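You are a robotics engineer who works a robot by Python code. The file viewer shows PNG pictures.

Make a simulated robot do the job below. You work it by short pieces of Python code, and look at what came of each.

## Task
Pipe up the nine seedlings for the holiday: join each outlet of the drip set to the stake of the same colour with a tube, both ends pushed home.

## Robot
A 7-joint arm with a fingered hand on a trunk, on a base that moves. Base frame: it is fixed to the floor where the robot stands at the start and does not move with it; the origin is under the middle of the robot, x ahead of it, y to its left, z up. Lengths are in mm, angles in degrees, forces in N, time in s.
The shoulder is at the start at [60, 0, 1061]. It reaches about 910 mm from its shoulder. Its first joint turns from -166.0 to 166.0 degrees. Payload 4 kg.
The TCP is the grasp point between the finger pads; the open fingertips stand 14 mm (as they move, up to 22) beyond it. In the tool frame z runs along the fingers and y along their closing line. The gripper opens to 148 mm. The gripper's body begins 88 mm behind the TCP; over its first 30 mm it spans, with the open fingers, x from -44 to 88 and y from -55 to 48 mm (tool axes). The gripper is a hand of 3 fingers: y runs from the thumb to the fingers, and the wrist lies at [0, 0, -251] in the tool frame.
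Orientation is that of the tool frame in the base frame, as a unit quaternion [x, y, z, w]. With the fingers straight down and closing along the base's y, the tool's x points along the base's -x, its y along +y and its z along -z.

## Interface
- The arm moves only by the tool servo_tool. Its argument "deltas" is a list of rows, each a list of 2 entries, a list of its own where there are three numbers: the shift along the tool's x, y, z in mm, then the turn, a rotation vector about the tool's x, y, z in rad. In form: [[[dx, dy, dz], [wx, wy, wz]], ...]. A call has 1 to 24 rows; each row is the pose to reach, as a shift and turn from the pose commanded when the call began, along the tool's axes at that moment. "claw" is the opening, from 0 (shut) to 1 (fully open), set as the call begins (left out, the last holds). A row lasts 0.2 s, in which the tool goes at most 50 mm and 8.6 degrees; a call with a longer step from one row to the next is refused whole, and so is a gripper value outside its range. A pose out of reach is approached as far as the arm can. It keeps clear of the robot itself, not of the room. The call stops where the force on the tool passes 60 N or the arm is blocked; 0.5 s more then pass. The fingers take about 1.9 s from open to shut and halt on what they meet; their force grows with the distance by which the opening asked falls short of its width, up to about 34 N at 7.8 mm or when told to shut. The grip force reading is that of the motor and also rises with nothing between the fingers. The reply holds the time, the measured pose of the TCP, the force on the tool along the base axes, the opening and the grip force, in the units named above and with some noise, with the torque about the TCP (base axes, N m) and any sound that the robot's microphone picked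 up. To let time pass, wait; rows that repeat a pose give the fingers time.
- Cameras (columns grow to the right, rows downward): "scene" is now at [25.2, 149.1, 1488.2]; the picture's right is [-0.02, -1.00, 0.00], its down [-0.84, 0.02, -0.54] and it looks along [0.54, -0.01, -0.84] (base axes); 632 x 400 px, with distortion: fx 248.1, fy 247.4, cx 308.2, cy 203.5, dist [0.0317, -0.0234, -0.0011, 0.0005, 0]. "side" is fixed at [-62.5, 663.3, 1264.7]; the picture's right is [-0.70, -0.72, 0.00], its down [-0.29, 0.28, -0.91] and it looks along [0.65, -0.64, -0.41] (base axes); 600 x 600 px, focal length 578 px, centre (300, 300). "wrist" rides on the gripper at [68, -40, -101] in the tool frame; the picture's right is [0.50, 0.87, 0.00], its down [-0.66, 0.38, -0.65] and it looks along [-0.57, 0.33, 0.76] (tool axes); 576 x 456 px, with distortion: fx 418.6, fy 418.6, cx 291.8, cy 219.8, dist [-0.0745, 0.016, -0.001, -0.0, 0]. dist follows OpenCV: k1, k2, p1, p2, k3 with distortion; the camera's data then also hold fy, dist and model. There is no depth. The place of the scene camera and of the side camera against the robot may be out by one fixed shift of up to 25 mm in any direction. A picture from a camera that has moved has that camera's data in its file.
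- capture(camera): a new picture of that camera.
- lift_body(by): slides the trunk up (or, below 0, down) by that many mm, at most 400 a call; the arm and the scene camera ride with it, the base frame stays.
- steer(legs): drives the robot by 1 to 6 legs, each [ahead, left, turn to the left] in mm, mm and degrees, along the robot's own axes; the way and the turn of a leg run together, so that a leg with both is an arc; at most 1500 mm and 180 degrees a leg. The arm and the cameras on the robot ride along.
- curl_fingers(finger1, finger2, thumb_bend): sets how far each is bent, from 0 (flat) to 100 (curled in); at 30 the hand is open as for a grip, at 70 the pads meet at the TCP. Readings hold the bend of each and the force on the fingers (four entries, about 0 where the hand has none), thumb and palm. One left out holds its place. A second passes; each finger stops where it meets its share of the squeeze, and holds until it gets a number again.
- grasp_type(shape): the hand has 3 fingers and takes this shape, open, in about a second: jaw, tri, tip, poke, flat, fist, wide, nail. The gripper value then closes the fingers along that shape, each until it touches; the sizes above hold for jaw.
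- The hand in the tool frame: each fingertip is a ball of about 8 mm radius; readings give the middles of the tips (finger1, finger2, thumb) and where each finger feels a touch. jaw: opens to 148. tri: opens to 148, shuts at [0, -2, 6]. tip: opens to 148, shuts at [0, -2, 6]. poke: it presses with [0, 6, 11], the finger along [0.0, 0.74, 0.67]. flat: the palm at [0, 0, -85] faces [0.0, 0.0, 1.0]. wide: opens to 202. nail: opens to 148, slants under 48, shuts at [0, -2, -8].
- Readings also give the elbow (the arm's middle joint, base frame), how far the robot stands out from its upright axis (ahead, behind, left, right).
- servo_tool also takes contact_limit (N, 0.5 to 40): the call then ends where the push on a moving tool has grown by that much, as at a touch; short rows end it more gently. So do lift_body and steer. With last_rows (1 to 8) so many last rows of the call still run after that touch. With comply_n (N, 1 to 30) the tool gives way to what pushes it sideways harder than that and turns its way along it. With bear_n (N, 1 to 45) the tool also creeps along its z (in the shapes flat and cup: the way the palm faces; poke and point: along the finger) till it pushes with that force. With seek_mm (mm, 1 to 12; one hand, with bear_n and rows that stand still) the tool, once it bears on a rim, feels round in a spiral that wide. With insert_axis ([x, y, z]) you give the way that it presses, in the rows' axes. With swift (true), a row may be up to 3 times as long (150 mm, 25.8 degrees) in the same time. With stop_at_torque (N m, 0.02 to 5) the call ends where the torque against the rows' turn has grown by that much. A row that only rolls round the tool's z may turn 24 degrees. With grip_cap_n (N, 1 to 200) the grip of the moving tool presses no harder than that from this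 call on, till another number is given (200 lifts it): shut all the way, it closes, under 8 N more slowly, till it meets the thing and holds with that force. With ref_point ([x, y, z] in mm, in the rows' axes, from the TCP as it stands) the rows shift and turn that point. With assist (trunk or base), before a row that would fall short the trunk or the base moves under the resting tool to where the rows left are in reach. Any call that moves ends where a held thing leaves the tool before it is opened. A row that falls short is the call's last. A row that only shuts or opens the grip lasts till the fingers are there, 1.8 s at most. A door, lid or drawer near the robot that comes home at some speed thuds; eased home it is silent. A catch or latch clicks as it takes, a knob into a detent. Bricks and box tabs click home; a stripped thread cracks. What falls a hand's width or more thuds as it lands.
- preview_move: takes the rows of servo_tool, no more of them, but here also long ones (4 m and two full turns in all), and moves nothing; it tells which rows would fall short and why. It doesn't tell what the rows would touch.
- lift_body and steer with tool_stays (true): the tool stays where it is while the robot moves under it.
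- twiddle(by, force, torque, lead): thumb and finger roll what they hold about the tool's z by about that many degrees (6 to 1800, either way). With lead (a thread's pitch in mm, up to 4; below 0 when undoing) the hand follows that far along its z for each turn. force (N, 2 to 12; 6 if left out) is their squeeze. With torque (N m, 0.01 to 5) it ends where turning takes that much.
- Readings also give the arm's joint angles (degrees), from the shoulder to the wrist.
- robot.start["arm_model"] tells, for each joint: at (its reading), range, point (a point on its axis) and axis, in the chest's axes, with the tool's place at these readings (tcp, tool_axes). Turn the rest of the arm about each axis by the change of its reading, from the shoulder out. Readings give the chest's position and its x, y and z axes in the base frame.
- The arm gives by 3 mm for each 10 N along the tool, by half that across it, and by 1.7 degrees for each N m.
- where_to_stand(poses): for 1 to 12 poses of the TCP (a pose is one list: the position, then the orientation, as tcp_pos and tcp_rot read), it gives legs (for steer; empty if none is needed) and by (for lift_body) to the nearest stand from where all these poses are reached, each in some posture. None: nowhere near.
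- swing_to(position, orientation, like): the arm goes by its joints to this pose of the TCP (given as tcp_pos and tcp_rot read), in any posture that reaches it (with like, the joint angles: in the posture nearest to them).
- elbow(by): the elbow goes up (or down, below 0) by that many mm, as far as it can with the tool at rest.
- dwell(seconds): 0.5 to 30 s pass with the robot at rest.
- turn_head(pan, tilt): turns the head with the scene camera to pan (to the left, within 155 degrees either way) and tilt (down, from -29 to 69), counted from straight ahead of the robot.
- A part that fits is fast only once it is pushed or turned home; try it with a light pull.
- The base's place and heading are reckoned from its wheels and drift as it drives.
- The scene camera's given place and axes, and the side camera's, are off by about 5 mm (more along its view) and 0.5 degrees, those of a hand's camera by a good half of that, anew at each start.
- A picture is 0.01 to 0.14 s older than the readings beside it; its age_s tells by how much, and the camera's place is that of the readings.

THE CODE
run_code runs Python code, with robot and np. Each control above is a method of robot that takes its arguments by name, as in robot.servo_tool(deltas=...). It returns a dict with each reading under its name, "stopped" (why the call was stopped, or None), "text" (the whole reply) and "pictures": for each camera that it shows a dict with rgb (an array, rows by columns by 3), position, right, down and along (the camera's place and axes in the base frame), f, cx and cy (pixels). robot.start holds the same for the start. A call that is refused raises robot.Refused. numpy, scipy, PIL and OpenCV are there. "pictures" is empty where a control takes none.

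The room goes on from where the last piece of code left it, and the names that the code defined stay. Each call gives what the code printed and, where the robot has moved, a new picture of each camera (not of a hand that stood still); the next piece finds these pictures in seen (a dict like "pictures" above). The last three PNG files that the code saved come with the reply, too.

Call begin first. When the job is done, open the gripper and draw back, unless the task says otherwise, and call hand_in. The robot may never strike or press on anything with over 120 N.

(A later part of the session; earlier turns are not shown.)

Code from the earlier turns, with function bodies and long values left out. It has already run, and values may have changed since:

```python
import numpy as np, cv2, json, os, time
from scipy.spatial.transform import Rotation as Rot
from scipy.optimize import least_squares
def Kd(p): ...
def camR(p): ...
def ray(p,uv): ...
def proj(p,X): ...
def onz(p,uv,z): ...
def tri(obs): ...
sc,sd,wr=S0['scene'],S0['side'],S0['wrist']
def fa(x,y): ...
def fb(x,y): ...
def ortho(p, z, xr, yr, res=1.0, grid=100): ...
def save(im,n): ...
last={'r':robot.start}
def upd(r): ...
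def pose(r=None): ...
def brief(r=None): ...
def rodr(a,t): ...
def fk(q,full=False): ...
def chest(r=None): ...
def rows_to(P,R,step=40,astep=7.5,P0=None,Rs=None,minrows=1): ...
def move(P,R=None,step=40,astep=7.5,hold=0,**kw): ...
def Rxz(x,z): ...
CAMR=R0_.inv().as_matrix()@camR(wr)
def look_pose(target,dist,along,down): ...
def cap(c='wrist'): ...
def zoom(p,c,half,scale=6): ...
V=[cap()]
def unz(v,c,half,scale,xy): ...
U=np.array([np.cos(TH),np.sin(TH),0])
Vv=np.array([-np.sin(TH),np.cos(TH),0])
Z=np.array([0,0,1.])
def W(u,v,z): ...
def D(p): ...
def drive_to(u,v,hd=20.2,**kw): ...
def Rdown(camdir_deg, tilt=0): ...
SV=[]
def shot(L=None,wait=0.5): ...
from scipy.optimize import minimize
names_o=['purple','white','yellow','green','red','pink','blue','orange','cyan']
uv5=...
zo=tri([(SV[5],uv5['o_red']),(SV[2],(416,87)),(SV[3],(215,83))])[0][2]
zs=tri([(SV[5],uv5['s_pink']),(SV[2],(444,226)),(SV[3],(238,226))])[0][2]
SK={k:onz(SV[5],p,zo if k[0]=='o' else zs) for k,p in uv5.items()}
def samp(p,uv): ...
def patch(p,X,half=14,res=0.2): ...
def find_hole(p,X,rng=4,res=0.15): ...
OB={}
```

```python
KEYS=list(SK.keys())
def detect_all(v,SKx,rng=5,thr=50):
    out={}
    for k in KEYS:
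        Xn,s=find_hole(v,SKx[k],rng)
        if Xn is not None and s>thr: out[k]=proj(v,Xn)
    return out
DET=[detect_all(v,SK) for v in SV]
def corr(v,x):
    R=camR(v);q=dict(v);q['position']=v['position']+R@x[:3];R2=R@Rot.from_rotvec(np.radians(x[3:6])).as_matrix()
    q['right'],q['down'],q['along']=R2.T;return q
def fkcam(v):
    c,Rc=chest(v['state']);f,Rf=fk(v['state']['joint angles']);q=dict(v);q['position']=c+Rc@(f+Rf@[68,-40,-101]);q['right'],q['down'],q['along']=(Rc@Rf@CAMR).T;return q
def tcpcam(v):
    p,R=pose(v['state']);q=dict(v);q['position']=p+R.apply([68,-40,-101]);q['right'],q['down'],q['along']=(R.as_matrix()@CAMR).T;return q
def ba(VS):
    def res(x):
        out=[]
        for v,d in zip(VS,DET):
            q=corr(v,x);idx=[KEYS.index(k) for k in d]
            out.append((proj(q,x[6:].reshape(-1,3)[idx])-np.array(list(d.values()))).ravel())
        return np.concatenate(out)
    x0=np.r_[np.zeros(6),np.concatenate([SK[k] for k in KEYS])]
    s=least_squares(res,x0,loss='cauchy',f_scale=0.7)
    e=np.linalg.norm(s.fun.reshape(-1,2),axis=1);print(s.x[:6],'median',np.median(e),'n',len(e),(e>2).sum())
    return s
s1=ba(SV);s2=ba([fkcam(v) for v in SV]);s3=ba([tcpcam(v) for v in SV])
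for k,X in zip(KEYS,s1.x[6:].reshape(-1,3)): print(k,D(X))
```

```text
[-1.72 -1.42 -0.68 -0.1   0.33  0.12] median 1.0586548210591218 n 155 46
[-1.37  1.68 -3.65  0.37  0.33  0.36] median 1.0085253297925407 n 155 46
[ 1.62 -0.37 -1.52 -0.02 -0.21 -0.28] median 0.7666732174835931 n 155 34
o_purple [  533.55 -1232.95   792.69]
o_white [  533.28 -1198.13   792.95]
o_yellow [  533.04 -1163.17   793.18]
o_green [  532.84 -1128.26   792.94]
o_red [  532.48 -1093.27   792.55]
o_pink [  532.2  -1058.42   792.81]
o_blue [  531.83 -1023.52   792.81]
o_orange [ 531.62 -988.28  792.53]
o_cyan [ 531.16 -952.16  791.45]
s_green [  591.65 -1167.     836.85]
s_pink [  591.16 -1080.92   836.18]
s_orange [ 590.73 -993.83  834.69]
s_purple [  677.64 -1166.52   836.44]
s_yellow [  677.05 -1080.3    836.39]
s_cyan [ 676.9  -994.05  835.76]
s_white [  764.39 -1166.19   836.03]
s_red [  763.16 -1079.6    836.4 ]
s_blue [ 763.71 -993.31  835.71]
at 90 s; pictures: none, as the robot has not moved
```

```python
VS=[tcpcam(v) for v in SV]
def res(x):
    out=[];n=len(VS);Pp=x[6+6*n:].reshape(-1,3)
    for i,(v,d) in enumerate(zip(VS,DET)):
        xi=x[6+6*i:12+6*i];q=corr(v,x[:6]+xi);idx=[KEYS.index(k) for k in d]
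        e=(proj(q,Pp[idx])-np.array(list(d.values())))/0.25
        r_=np.linalg.norm(e,axis=1,keepdims=True)+1e-9
        out.append((e/r_*np.sqrt(4*np.log1p(r_**2/4))).ravel());out.append(xi/[0.8,0.8,0.8,0.12,0.12,0.12])
    out.append(x[:6]/[3,3,3,.3,.3,.3])
    return np.concatenate(out)
x0=np.r_[np.zeros(6+6*len(VS)),s3.x[6:]]
s=least_squares(res,x0,max_nfev=60);n=len(VS)
print(s.x[:6]);PP=s.x[6+6*n:].reshape(-1,3)
for k,X in zip(KEYS,PP): print(k,D(X))
for i,(v,d) in enumerate(zip(VS,DET)):
    q=corr(v,s.x[:6]+s.x[6+6*i:12+6*i]);idx=[KEYS.index(k) for k in d];e=np.linalg.norm(proj(q,PP[idx])-np.array(list(d.values())),axis=1)
    Rq=camR(q)
    def df(w): return np.r_[Rq.T@(q['position']-w['position']),np.degrees(Rot.from_matrix(camR(w).T@Rq).as_rotvec())]
    print(i,len(e),round(np.median(e),2),'tcp',df(v),'cam',df(SV[i]),'fk',df(fkcam(SV[i])))
```

```text
[-0.38  0.47 -1.9   0.12  0.12 -0.04]
o_purple [  534.03 -1232.05   793.72]
o_white [  533.73 -1197.08   793.73]
o_yellow [  533.43 -1162.14   794.02]
o_green [  533.17 -1127.25   794.17]
o_red [  532.89 -1092.33   793.95]
o_pink [  532.62 -1057.44   794.  ]
o_blue [  532.36 -1022.49   793.87]
o_orange [ 532.17 -987.56  793.76]
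o_cyan [ 531.95 -952.55  793.55]
s_green [  592.28 -1165.6    838.1 ]
s_pink [  591.61 -1079.9    837.94]
s_orange [ 591.18 -993.95  837.56]
s_purple [  678.03 -1165.03   837.84]
s_yellow [  677.48 -1079.26   837.72]
s_cyan [ 677.03 -993.34  837.29]
s_white [  764.11 -1164.56   837.62]
s_red [  763.24 -1078.61   837.64]
s_blue [ 763.5  -992.57  836.82]
0 17 0.09 tcp [-0.46  0.43 -1.57  0.1   0.1  -0.14] cam [ 0.5   1.01 -0.46  0.21  0.24  0.08] fk [-1.44 -0.25 -0.31  0.11  0.03  0.  ]
1 7 0.14 tcp [-0.48  0.68 -1.35  0.09  0.13 -0.11] cam [ 0.85  0.32 -0.92  0.07  0.05  0.1 ] fk [-1.49 -0.88 -1.1   0.06 -0.01 -0.06]
2 12 0.11 tcp [-0.28 -0.06 -1.77  0.09  0.12  0.08] cam [ 0.48 -0.11 -1.48  0.13  0.05  0.05] fk [-0.79  0.32 -0.62 -0.03  0.06 -0.08]
3 17 0.1 tcp [ 0.44  1.01 -2.35  0.19  0.13 -0.03] cam [-1.17  0.38 -1.73  0.1   0.12  0.06] fk [-1.72 -0.3  -0.45  0.05  0.03 -0.02]
4 8 0.09 tcp [-1.15  1.03 -2.29  0.15  0.06  0.03] cam [ 0.45  0.35 -0.6   0.14  0.14  0.03] fk [-1.68 -0.69 -0.99  0.04  0.08  0.  ]
5 18 0.07 tcp [-0.72  0.47 -1.52  0.09  0.03 -0.03] cam [-0.38  1.38 -1.19  0.16  0.26  0.08] fk [-1.01 -0.5  -1.45  0.08  0.15  0.05]
6 10 0.1 tcp [-0.29  0.51 -1.3   0.17  0.03 -0.02] cam [-0.81  1.4  -0.63  0.22  0.11  0.03] fk [-0.15 -1.21 -2.31  0.26  0.05  0.09]
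7 8 0.07 tcp [-0.18  0.67 -2.13  0.13  0.2  -0.02] cam [-1.46  1.89 -1.14  0.19  0.14  0.08] fk [ 0.06 -1.57 -2.33  0.16  0.16  0.14]
8 12 0.14 tcp [-1.74  0.3  -1.37  0.14  0.21 -0.1 ] cam [-0.24  0.2  -2.17  0.12  0.2   0.07] fk [-0.67  0.06 -1.21  0.05  0.15  0.01]
9 11 0.13 tcp [-0.01  0.7  -2.49  0.07  0.19 -0.14] cam [ 0.29 -0.32 -2.44  0.25  0.43  0.06] fk [-0.42  0.72 -1.41  0.16  0.22 -0.09]
10 13 0.76 tcp [ 0.18  0.51 -1.9   0.14  0.08 -0.03] cam [ 1.4   0.32 -2.55  0.08  0.19  0.11] fk [-0.42  1.07 -3.15  0.15  0.04  0.01]
11 7 6.99 tcp [ 0.72 -0.75 -1.67  0.15  0.16  0.04] cam [ 0.21  0.93 -1.22  0.14  0.21  0.16] fk [-1.23  0.55 -2.47  0.18  0.09  0.03]
12 15 0.09 tcp [-0.94  0.54 -3.21  0.13  0.13 -0.01] cam [-0.46  1.36  0.28  0.06  0.2   0.06] fk [-0.99  0.64 -1.87  0.07  0.2  -0.02]
at 90 s; pictures: none, as the robot has not moved
```

```python
MODEL={k:X.copy() for k,X in zip(KEYS,PP)}
MODEL['s_blue']=W(762.8,-992.7,837.3)
SK={k:X.copy() for k,X in MODEL.items()}
CAMP=np.array([68,-40,-101.])+CAMR@np.array([-0.6,0.2,-1.6]); CAMR=CAMR@Rot.from_rotvec(np.radians([0.12,0.12,-0.04])).as_matrix()
print(CAMP)
move(W(560,-850,950),Rdown(0));move(W(560,-720,860),Rdown(0))
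upd(robot.grasp_type(shape='jaw'))
ims=[]
for b in [45,55,60,63,66,69]:
    r=upd(robot.curl_fingers(finger1=b,finger2=b,thumb_bend=30));print(b,r['bend'],r['fingertips'],r['finger forces'],r['gripper_width'])
r=upd(robot.curl_fingers(finger1=55,finger2=55))
for b in [50,60,70,80,90,100]:
    r=upd(robot.curl_fingers(thumb_bend=b));print(b,r['bend'],r['fingertips'],r['finger forces'],r['gripper_width'])
    if b in(70,80,90,100): ims.append(cap()['rgb'])
save(np.vstack([np.hstack(ims[0:2]),np.hstack(ims[2:4])]),'a.png')
```

```text
[  68.47  -40.97 -102.34]
45 [45.0, 45.0, 32.0] [[47.3, 27.5, 5.2], [-47.7, 28.5, 5.9], [0.6, -81.5, 5.9]] [0.0, 0.0, 0.1, 0.0, 0.0, 0.1] 103.8
55 [55.0, 55.0, 31.0] [[31.1, 17.9, 5.7], [-30.6, 18.0, 6.1], [-0.9, -86.0, 5.9]] [0.0, 0.1, 0.1, 0.0, 0.0, 0.1] 92.8
60 [60.0, 60.0, 30.0] [[23.1, 12.7, 6.0], [-23.1, 13.8, 5.9], [-0.9, -86.0, 5.9]] [0.0, 0.0, 0.0, 0.0, 0.0, 0.1] 86.1
63 [63.0, 63.0, 30.0] [[18.1, 9.9, 6.2], [-18.1, 11.3, 5.7], [-0.9, -86.0, 5.9]] [0.0, 0.1, 0.0, 0.0, 0.0, 0.0] 81.9
66 [66.0, 66.0, 30.0] [[13.0, 8.2, 5.8], [-12.9, 8.5, 6.4], [-0.9, -86.0, 5.9]] [0.0, 0.0, 0.0, 0.1, 0.0, 0.1] 78.4
69 [69.0, 69.0, 30.0] [[7.6, 4.6, 5.7], [-9.3, 5.7, 5.3], [-0.9, -86.0, 5.9]] [0.0, 0.0, 0.0, 0.0, 0.0, 0.0] 74.9
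50 [55.0, 55.0, 50.0] [[30.7, 18.2, 5.4], [-31.8, 17.6, 6.0], [0.4, -45.2, 5.9]] [0.1, 0.0, 0.0, 0.0, 0.1, 0.0] 55.2
60 [55.0, 55.0, 60.0] [[30.7, 18.2, 5.4], [-31.8, 17.6, 6.0], [0.0, -25.8, 6.2]] [0.0, 0.0, 0.1, 0.0, 0.0, 0.0] 38.5
70 [55.0, 55.0, 69.0] [[30.7, 18.2, 5.4], [-31.8, 17.6, 6.0], [-0.4, -8.4, 6.3]] [0.1, 0.0, 0.0, 0.1, 0.1, 0.0] 25.4
80 [55.0, 55.0, 85.0] [[30.7, 18.2, 5.4], [-31.8, 17.6, 6.0], [-0.1, 10.4, -10.0]] [0.1, 0.0, 0.1, 0.1, 0.0, 0.1] 20.7
90 [55.0, 55.0, 92.0] [[30.7, 18.2, 5.4], [-31.8, 17.6, 6.0], [-0.5, 21.6, -22.0]] [0.1, 0.1, 0.0, 0.0, 0.1, 0.1] 27.0
100 [55.0, 55.0, 100.0] [[30.7, 18.2, 5.4], [-31.8, 17.6, 6.0], [-0.6, 28.8, -38.0]] [0.1, 0.1, 0.0, 0.0, 0.1, 0.0] 39.9
at 108 s; pictures: scene, wrist, side, a.png
```

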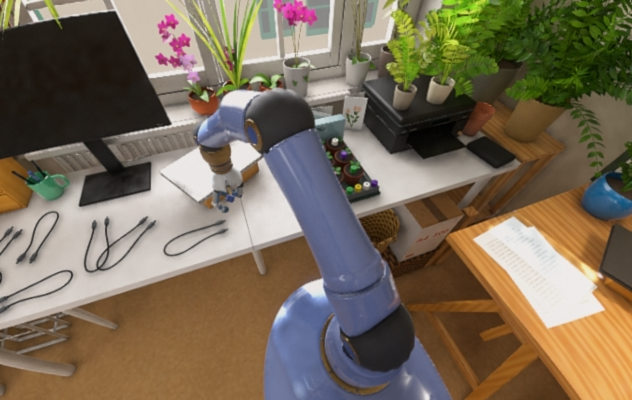

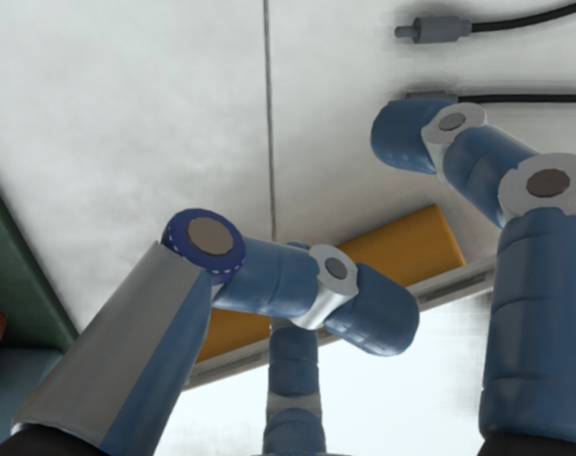

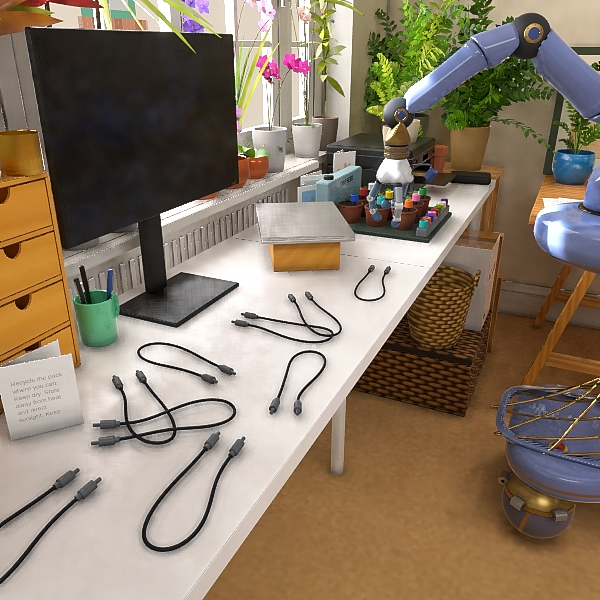

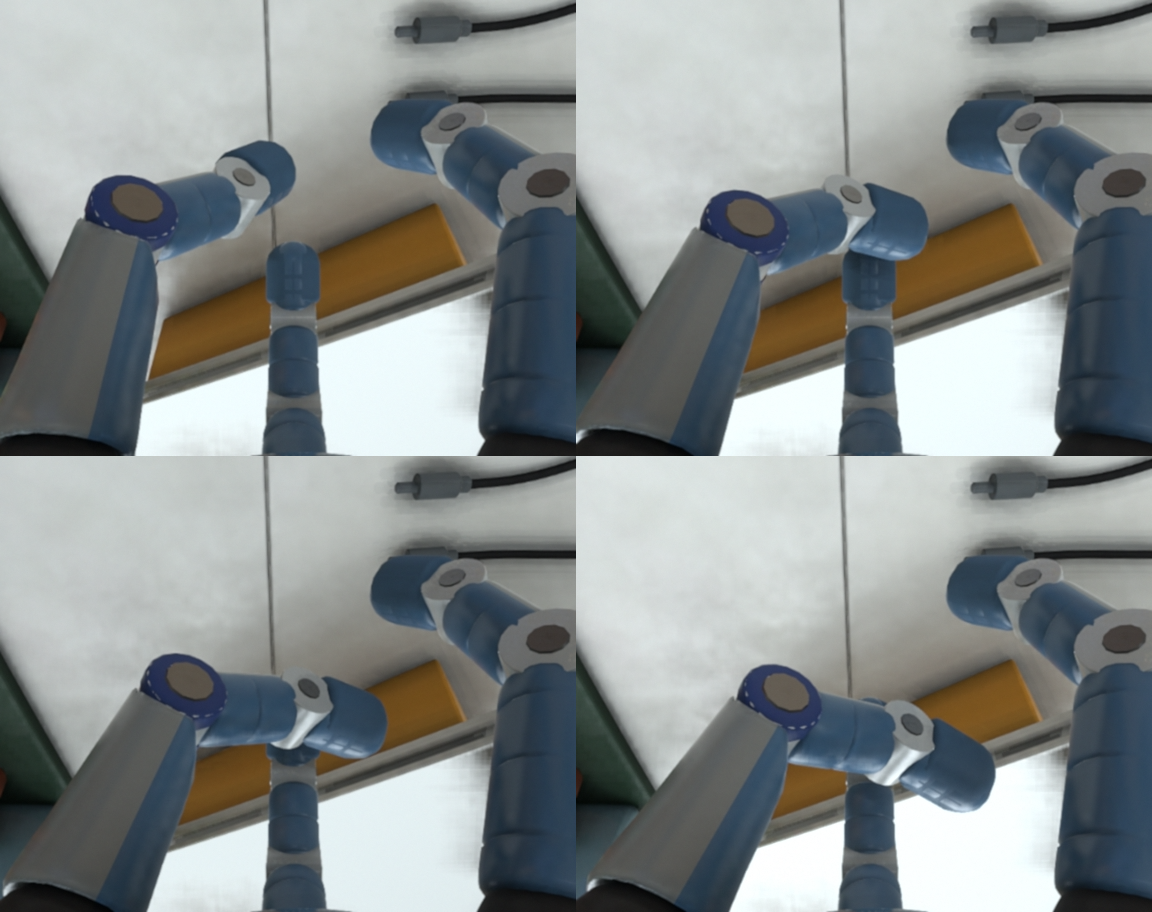

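```python
TC=dict(position=CAMP,right=CAMR[:,0],down=CAMR[:,1],along=CAMR[:,2],f=418.6,fy=418.6,cx=291.8,cy=219.8,dist=wr['dist'])
def onplane(p,uv,n,d):
    v=ray(p,uv);o=np.array(p['position']);n=np.array(n,float);return o+v*((d-o@n)/(v@n))
for uv,x in [((137,203),11),((243,177),9),((204,236),11),((335,268),9)]: print(onplane(TC,uv,[1,0,0],x))
def wcam(v):
    # best camera pose: mean of tcp-based and reported one
    p,R=pose(v['state']);q=dict(v)
    p1=p+R.apply(CAMP);R1=R*Rot.from_matrix(CAMR)
    Rc=camR(v);p2=v['position']+Rc@[0,0.7,-1.2];R2=Rot.from_matrix(Rc)*Rot.from_rotvec(np.radians([0.15,0.18,0.07]))
    q['position']=(p1+p2)/2;q['right'],q['down'],q['along']=Rot.concatenate([R1,R2]).mean().as_matrix().T;return q
def cap(c='wrist'):
    r=robot.capture(camera=c); p=r['pictures'][c]; p['state']={k:v for k,v in last['r'].items() if k not in('pictures','text')}
    return wcam(p) if c=='wrist' else p
# plug model: s along axis toward pin; origin = body centre
CYL=[(10.5,21.5,2.6),(-10.5,10.5,6.0),(-17.5,-10.5,4.0)]
def plug_polys(p,c,a):
    a=a/np.linalg.norm(a);e1=np.cross(a,[0.3,0.5,0.81]);e1/=np.linalg.norm(e1);e2=np.cross(a,e1)
    t=np.linspace(0,2*np.pi,24,endpoint=False);ring=np.cos(t)[:,None]*e1+np.sin(t)[:,None]*e2
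    P=np.concatenate([c+a*s+ring*r for s0,s1,r in CYL for s in (s0,s1)]);uv=proj(p,P).reshape(3,48,2).astype('f4')
    return [cv2.convexHull(u)[:,0] for u in uv]
def plug_edges(p,c,a,ds=1.5):
    polys=plug_polys(p,c,a);pts=[];nr=[];ids=[]
    for i,pl in enumerate(polys):
        q=np.vstack([pl,pl[:1]]);L=np.r_[0,np.cumsum(np.linalg.norm(np.diff(q,axis=0),axis=1))]
        n=[36,70,26][i];s=(np.arange(n)+0.5)/n*L[-1]
        x=np.c_[np.interp(s,L,q[:,0]),np.interp(s,L,q[:,1])];k=np.searchsorted(L,s)-1;d=np.diff(q,axis=0)[k];d/=np.linalg.norm(d,axis=1,keepdims=True)+1e-9
        nn=np.c_[d[:,1],-d[:,0]];nn*=np.sign(((x-pl.mean(0))*nn).sum(1))[:,None]
        keep=np.ones(n,bool)
        for j,o in enumerate(polys):
            if j!=i: keep&=np.array([cv2.pointPolygonTest(o,(float(u),float(w)),True)<-0.5 for u,w in x])
        pts.append(x[keep]);nr.append(nn[keep]);ids+= [i]*keep.sum()
    return np.concatenate(pts),np.concatenate(nr),np.array(ids)
def draw_plug(p,c,a,half=70,scale=5,extra=[]):
    c0=np.round(proj(p,c));im=zoom(p,c0,half,scale).copy()
    f=lambda uv:(np.asarray(uv)-c0+half+0.5)*scale-0.5
    x,n,i=plug_edges(p,c,a)
    for u in f(x): cv2.circle(im,tuple(np.round(u).astype(int).tolist()),1,(255,0,0),-1)
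    for X in extra: cv2.drawMarker(im,tuple(np.round(f(proj(p,X))).astype(int).tolist()),(0,255,0),cv2.MARKER_CROSS,14,1)
    return im
ZT=736.
def adir(yaw,pitch=0):
    y,t=np.radians(yaw),np.radians(pitch);return (U*np.cos(y)+Vv*np.sin(y))*np.cos(t)+Z*np.sin(t)
def escore(p,c,a,d=1.0,pol=True):
    x,n,i=plug_edges(p,c,a);o=samp(p,x+n*d);q=samp(p,x-n*d)
    g=(o-q).mean(1) if pol else np.linalg.norm(o-q,axis=1)/1.7
    return np.tanh(g/40).mean()
def fit_table(ps,c,yaw,zfree=False,pfree=False,ds=(4,2,1)):
    if isinstance(ps,dict): ps=[ps]
    x=np.zeros(5);mask=np.array([1,1,1,zfree,pfree],bool)
    def un(y):
        z=np.zeros(5);z[mask]=y;return c+z[0]*U+z[1]*Vv+z[3]*Z,yaw+z[2]*3,z[4]*3
    y=x[mask]
    for d in ds:
        def f(y):
            cc,yy,pp=un(y);return -np.mean([escore(p,cc,adir(yy,pp),d) for p in ps])
        s=minimize(f,y,method='Nelder-Mead',options=dict(initial_simplex=np.vstack([y,y+np.eye(len(y))*d*0.5]),xatol=0.03,fatol=1e-4));y=s.x
    cc,yy,pp=un(y);return cc,yy,pp,-s.fun
def guess(p,tip,back,z=None):
    z=ZT+6 if z is None else z
    t,b=onz(p,tip,z),onz(p,back,z);a=(t-b)/np.linalg.norm(t-b);return (t+b)/2-2*a,np.degrees(np.arctan2(a@Vv,a@U))
upd(robot.grasp_type(shape='jaw'))
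v=shot();g=[guess(v,(397,32),(471,29)),guess(v,(395,98),(458,98))];print([(D(a),b) for a,b in g])
m=(g[0][0]+g[1][0])/2
move(m+Z*50+U*15,Rdown(0));v1=shot();move(m+Z*50-U*10,Rdown(-150+360,0) if False else Rdown(-60));v2=shot()
ims=[]
for c,y in g:
    f=fit_table([v1,v2],c,y,zfree=True,ds=(7,4,2,1));print(D(f[0]),f[1:]);ims.append(np.hstack([draw_plug(w,f[0],adir(f[1]),60,4) for w in (v1,v2)]))
save(np.vstack(ims),'a.png')
```

```text
[ 11.   -41.77 -39.93]
[  9.   -20.71 -13.77]
[ 11.   -27.63 -41.59]
[  9.     5.79 -33.18]
[(array([ 543.78, -647.44,  742.  ]), np.float64(-86.40136176878613)), (array([ 580.72, -643.84,  742.  ]), np.float64(-89.03498117689729))]
  move: stopped None err 3.4 0.6
[ 541.48 -643.95  748.69] (np.float64(-85.61888225419473), np.float64(0.0), np.float64(0.4314817786216736))
[ 579.73 -641.83  748.89] (np.float64(-84.1929870519493), np.float64(0.0), np.float64(0.372459352016449))
at 113 s; pictures: scene, wrist, side, a.png
```

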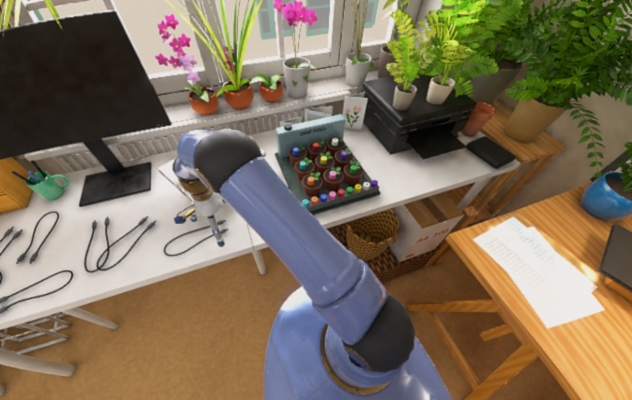

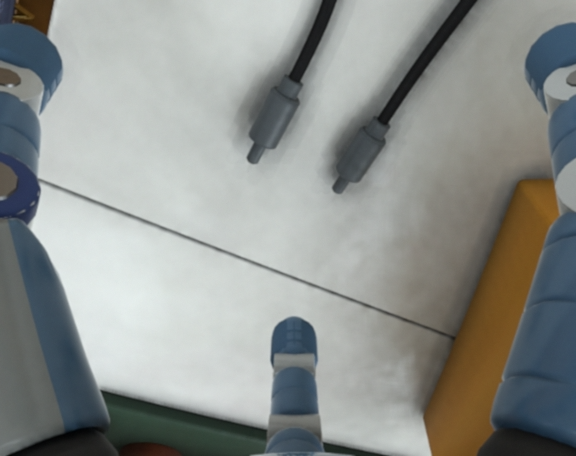

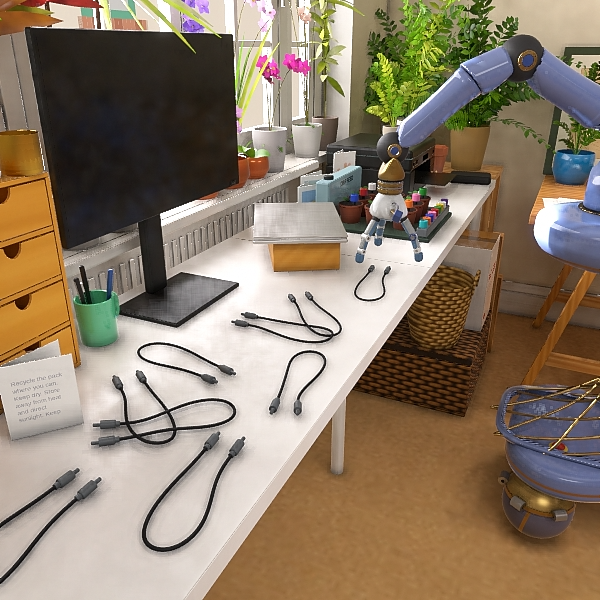

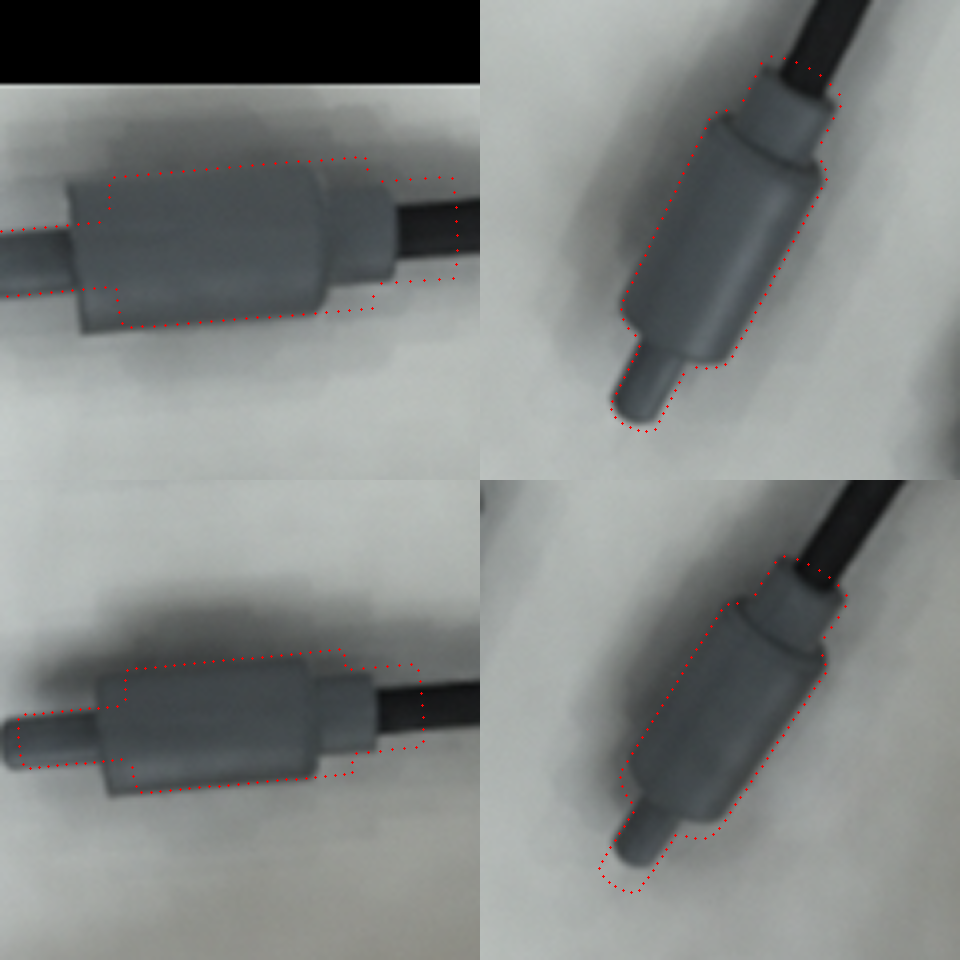

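```python
s_now=seen['side'];sc_now=seen['scene']
save(np.vstack([zoom(sd,(305,238),(70,45),7),zoom(s_now,(305,238),(70,45),7)]),'a.png')
save(np.vstack([zoom(sc,(430,100),(70,45),7),zoom(sc_now,(212,168),(70,45),7)]),'b.png')
brief()
```

```text
t 113.5 pos [737.8, -415.6, 792.0] rot [0.57, 0.822, 0.003, 0.0] F [-0.3, 0.5, -0.1] w 146.9 gf 0.0 stop None
at 113 s; pictures: a.png, b.png
```

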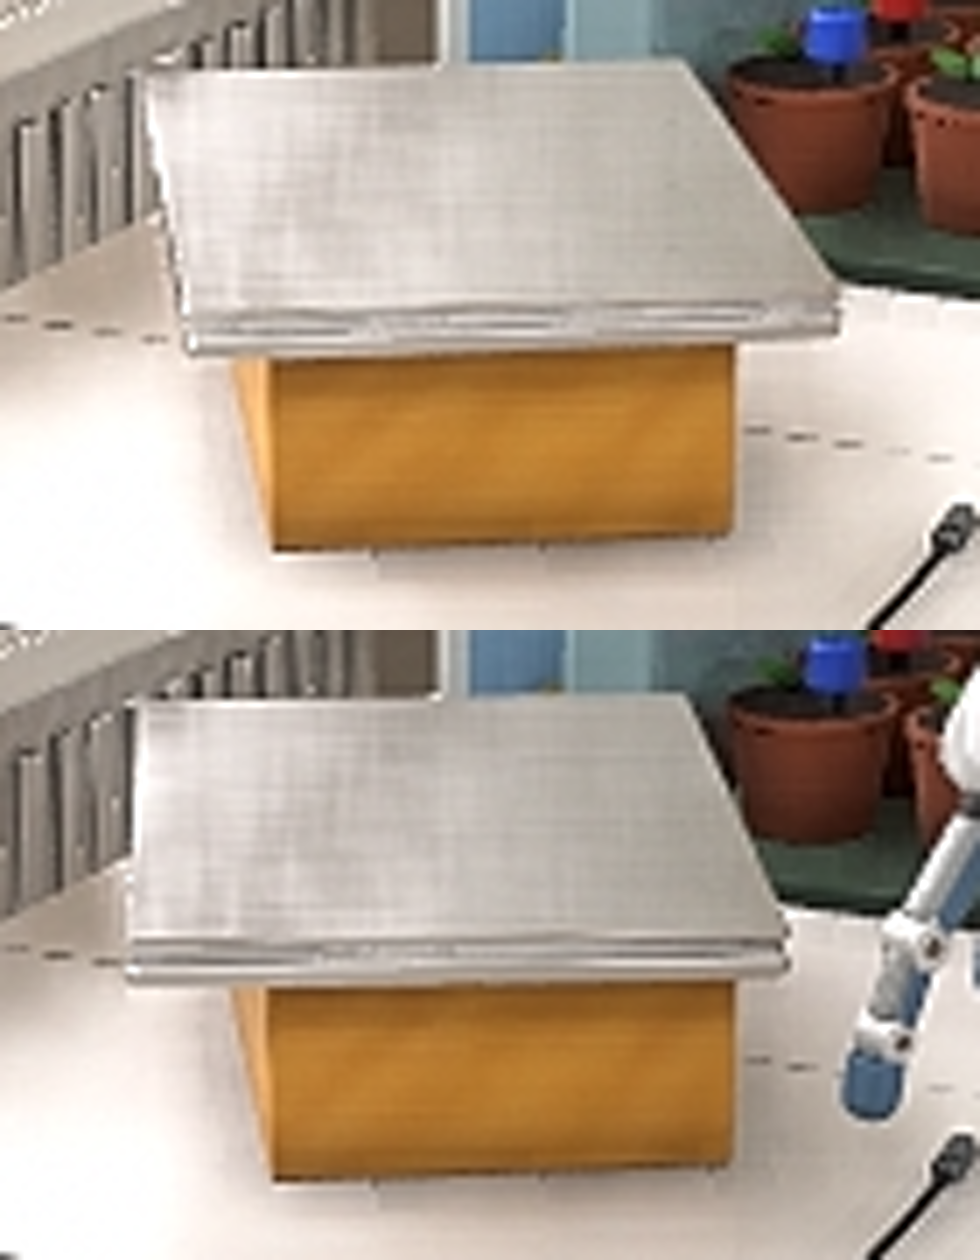

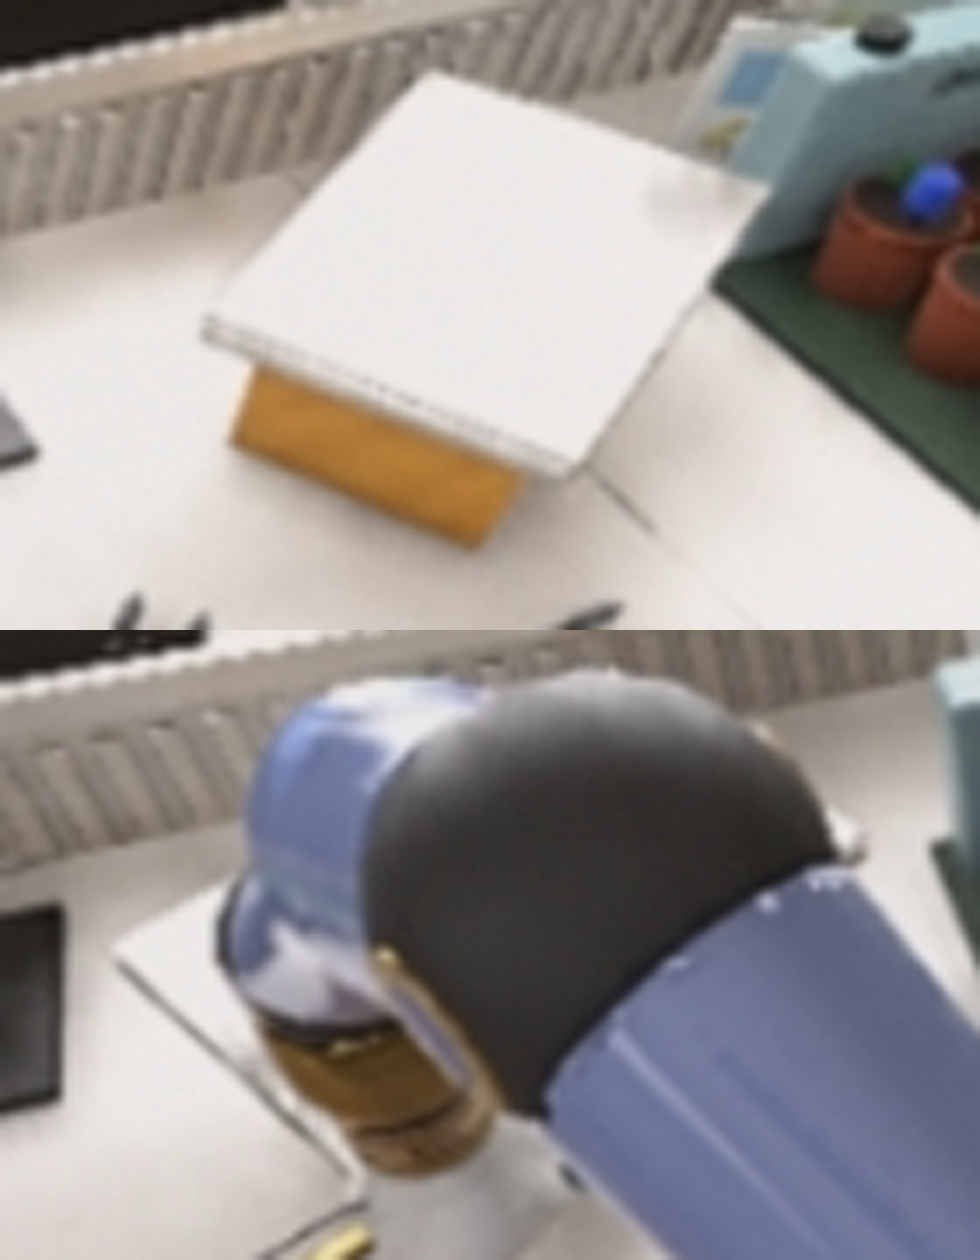

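```python
p,R=pose();move(p-U*60+Z*30);move(W(470,-650,1000));v=shot()
move(W(470,-700,1020),Rdown(0,0));va=shot();move(W(480,-850,1020),Rdown(20,0));vb=shot()
save(np.hstack([va['rgb'],vb['rgb']]),'c.png')
```

```text
move: stopped None err 5.2 0.2
  move: stopped None err 5.4 0.2
at 120 s; pictures: scene, wrist, side, c.png
```

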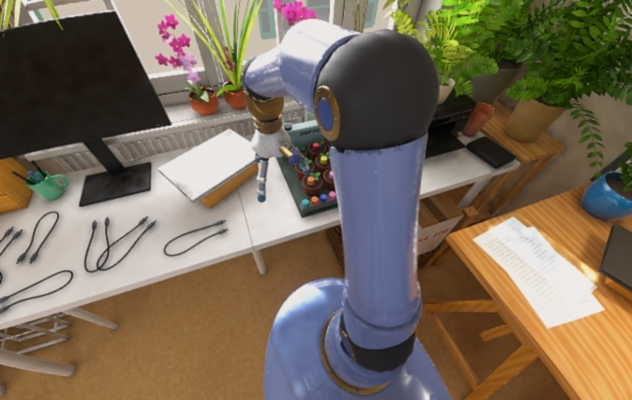

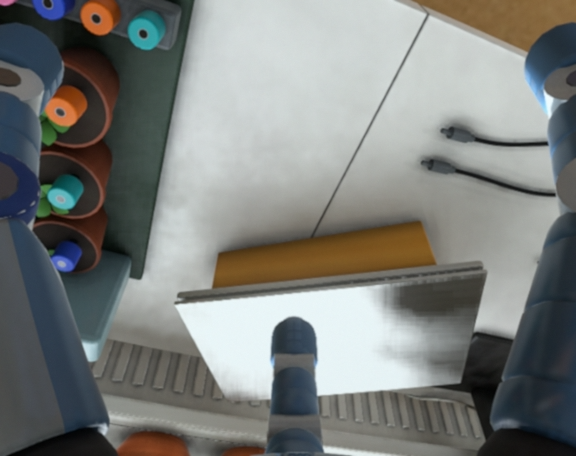

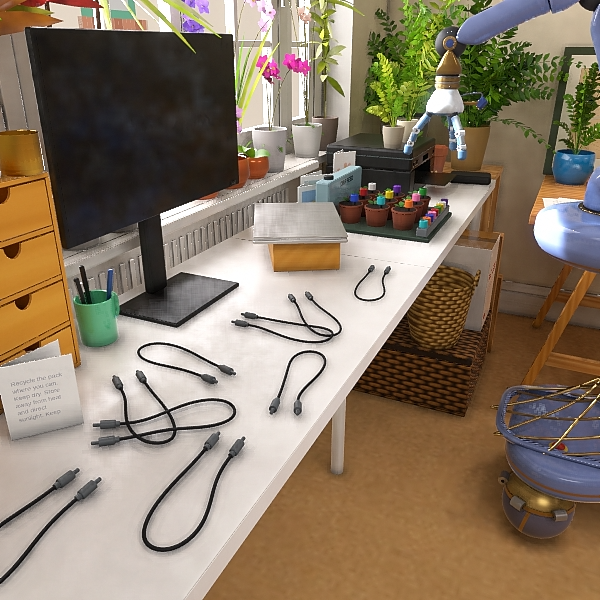

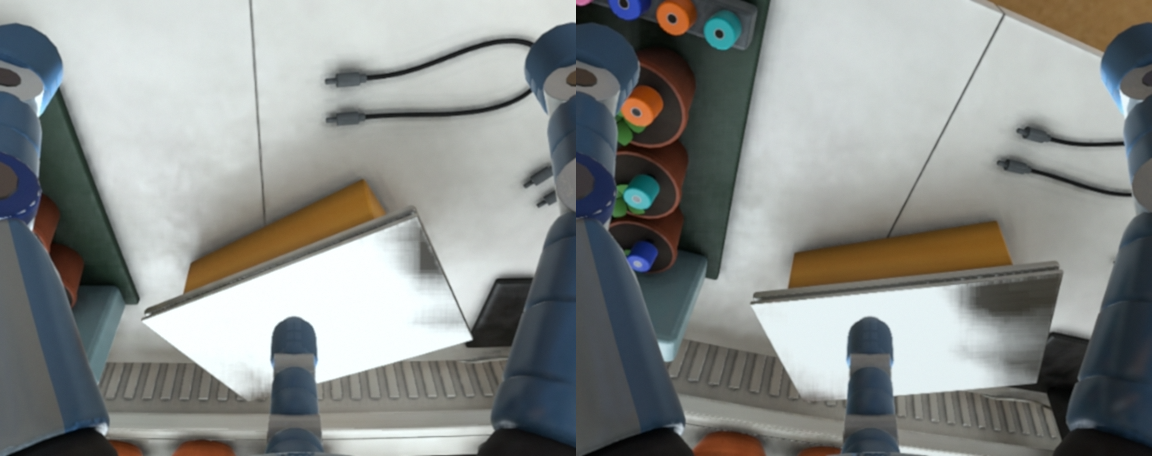

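```python
LC=[tri([(va,a),(vb,b)]) for a,b in [((416,214),(486,269)),((142,319),(175,303)),((250,401),(227,399)),((472,339),(460,383))]]
for X,e in LC: print('laptop',D(X),e)
print('block',D(onz(va,[(363,180),(190,262)],737)),'tray',D(onz(va,[(138,303),(60,90)],737)))
print('tank',D(tri([(SV[0],(214,415)),(SV[5],(153,395)),(SV[1],(183,426))])[0]),D(tri([(SV[4],(447,413)),(SV[5],(439,395))])[0]))
print('tray',D(onz(SV[5],[(106,32),(478,28)],745)),'bar',D(onz(SV[5],[(107,50),(480,45)],770)))
cmd={'P':pose()[0],'R':pose()[1]}
def resync():
    cmd['P'],cmd['R']=pose()
def servo(rows,**kw):
    r=upd(robot.servo_tool(deltas=rows,**kw))
    if r['stopped'] or 'short' in r['text'] or any(k in kw for k in('bear_n','comply_n','seek_mm')): resync()
    else:
        d,w=rows[-1];cmd['P']=cmd['P']+cmd['R'].apply(d);cmd['R']=cmd['R']*Rot.from_rotvec(w)
    return r
def move(P,R=None,step=40,astep=7.5,hold=0,**kw):
    if R is None: R=cmd['R']
    while True:
        rows=rows_to(P,R,step,astep,cmd['P'],cmd['R'])
        if len(rows)+hold<=24:
            r=servo(rows+[rows[-1]]*hold,**kw); break
        r=servo(rows[:min(24,len(rows)-1)],**kw)
        if r['stopped'] or 'short' in r['text']: break
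    p,q=pose(); e=np.linalg.norm(p-P); ea=np.degrees((q.inv()*R).magnitude())
    if r['stopped'] or e>6 or ea>2: print('  move: stopped',r['stopped'],'err',round(e,1),round(ea,1))
    return r
def err():
    p,q=pose();return np.r_[D(p-cmd['P']),D(np.degrees((q*cmd['R'].inv()).as_rotvec()))]
for t in [(480,-850,950),(480,-950,950),(480,-850,950),(430,-850,950),(480,-850,950),(480,-850,900),(480,-850,898),(480,-850,896),(480,-848,896),(480,-846,896),(478,-846,896),(476,-846,896)]:
    move(W(*t));e1=err();upd(robot.dwell(seconds=0.6));print(t,e1,err())
```

```text
laptop [ 629.49 -588.76  833.58] [array([-0.1, -0.9]), array([-0.1,  0.8])]
laptop [ 787.62 -874.95  834.46] [array([ 0. , -0.1]), array([-0. ,  0.1])]
laptop [1000.88 -764.99  827.76] [array([-0. , -1.4]), array([-0.2,  1.5])]
laptop [ 828.69 -480.26  836.82] [array([0. , 0.1]), array([ 0. , -0.1])]
block [[ 661.61 -620.72  737.  ]
 [ 794.57 -837.3   737.  ]] tray [[ 883.4  -930.34  737.  ]
 [ 551.96 -927.53  737.  ]]
tank [  839.82 -1240.     873.24] [ 880.91 -924.86  844.86]
tray [[  509.9  -1255.56   745.  ]
 [  508.47  -931.89   745.  ]] bar [[  520.52 -1247.44   770.  ]
 [  518.28  -937.84   770.  ]]
(480, -850, 950) [-1.81  0.53  1.1   0.03  0.11 -0.  ] [-1.87  0.66  1.5   0.    0.    0.  ]
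(480, -950, 950) [-1.47 -1.35  0.5   0.14  0.08 -0.  ] [-1.43 -1.26  0.5   0.    0.    0.  ]
(480, -850, 950) [-3.61 -1.47  4.1  -0.11  0.03  0.  ] [-3.48 -1.41  4.1   0.    0.    0.  ]
  move: stopped None err 6.3 0.1
(430, -850, 950) [-2.69  2.42  5.1  -0.03 -0.11  0.  ] [-2.63  2.29  5.2   0.    0.    0.  ]
(480, -850, 950) [-1.08  1.65  4.9  -0.08  0.14 -0.  ] [-0.82  1.77  4.6   0.    0.    0.  ]
(480, -850, 900) [-2.61  1.25  3.9   0.03  0.11 -0.  ] [-2.33  1.15  4.2   0.    0.    0.  ]
(480, -850, 898) [-1.57  2.04  3.5   0.    0.    0.  ] [-1.57  2.04  3.5   0.    0.    0.  ]
(480, -850, 896) [-3.06  2.06  3.8   0.    0.    0.  ] [-3.09  1.96  3.8   0.    0.    0.  ]
(480, -848, 896) [-1.53  0.45  3.9   0.03  0.11 -0.  ] [-1.47  0.33  3.9   0.    0.    0.  ]
(480, -846, 896) [-0.84  1.19  5.1   0.    0.    0.  ] [-0.91  1.    5.    0.    0.    0.  ]
(478, -846, 896) [-2.74  1.88  4.    0.    0.    0.  ] [-1.3   1.45  4.4   0.    0.    0.  ]
(476, -846, 896) [-2.22  1.03  3.7   0.    0.    0.  ] [-2.32  1.07  3.7   0.    0.    0.  ]
at 136 s; pictures: scene, wrist, side
```

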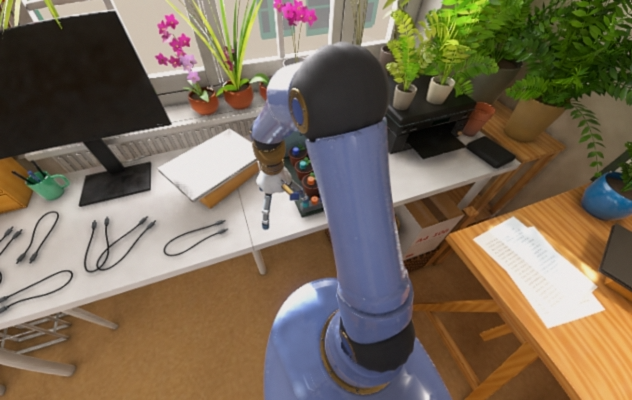

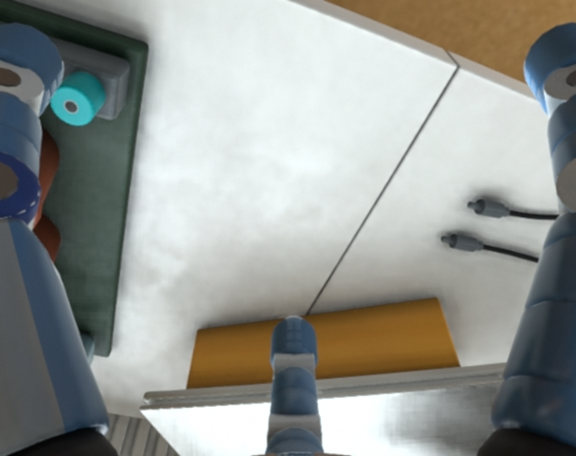

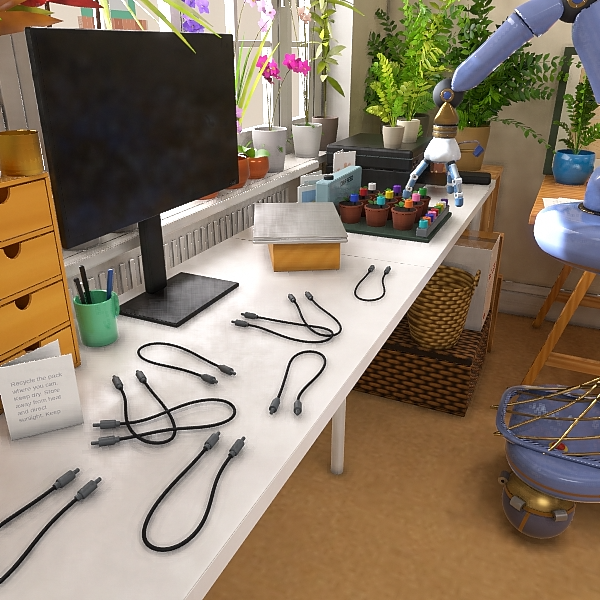

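```python
print('monitor',[D(tri([(sc,a),(sd,b)])[0]) for a,b in [((265,86),(65,251)),((401,55),(239,181))]])
print('mug',D(tri([(sc,(283,107)),(sd,(96,299))])[0]),'pen',D(tri([(sc,(282,90)),(sd,(83,267))])[0]))
print('card',D(tri([(sc,(240,132)),(sd,(72,354))])[0]),D(tri([(sc,(243,164)),(sd,(83,425))])[0]),D(onz(sc,[(213,137)],822)))
print('drawers',D(onz(sc,[(184,155),(266,135)],725)),'fan',D(onz(sc,[(160,215),(110,253)],725)))
sn=seen['scene']
print('printer',D(tri([(sn,(398,126)),(sd,(410,157))])[0]),D(tri([(sn,(363,82)),(sd,(327,147))])[0]),D(onz(sn,[(390,156)],725)),'out tray',D(onz(sn,[(423,158),(464,146)],750)))
print('edge',D(onz(sn,[(250,248),(415,200)],725)),D(onz(vb,[(426,9)],737)))
for k in ['s_blue','o_cyan','s_green']: print(k,proj(sn,SK[k]),proj(sd,SK[k]))
save(zoom(sn,(380,140),(120,90),5),'a.png')
```

```text
monitor [array([953.17, -39.99, 936.06]), array([ 956.79, -634.83,  938.53])]
mug [ 968.74 -106.    816.24] pen [1000.9  -117.18  872.72]
card [828.43  99.8  844.11] [791.7  127.59 733.11] [[891.61 203.4  822.  ]]
drawers [[945.3  344.43 725.  ]
 [939.11  -6.5  725.  ]] fan [[678.77 456.07 725.  ]
 [588.6  614.28 725.  ]]
printer [  721.4  -1430.24   889.21] [ 1057.23 -1446.71   904.61] [[  720.92 -1442.45   725.  ]] out tray [[  635.74 -1549.36   750.  ]
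 [  638.47 -1774.01   750.  ]]
edge [[  477.05  -735.27   725.  ]
 [  459.84 -1394.89   725.  ]] [[ 450.79 -741.36  737.  ]]
s_blue [293.42 154.26] [356.2  196.93]
o_cyan [303.62 206.83] [426.66 223.59]
s_green [351.75 171.84] [425.91 190.35]
at 136 s; pictures: a.png
```

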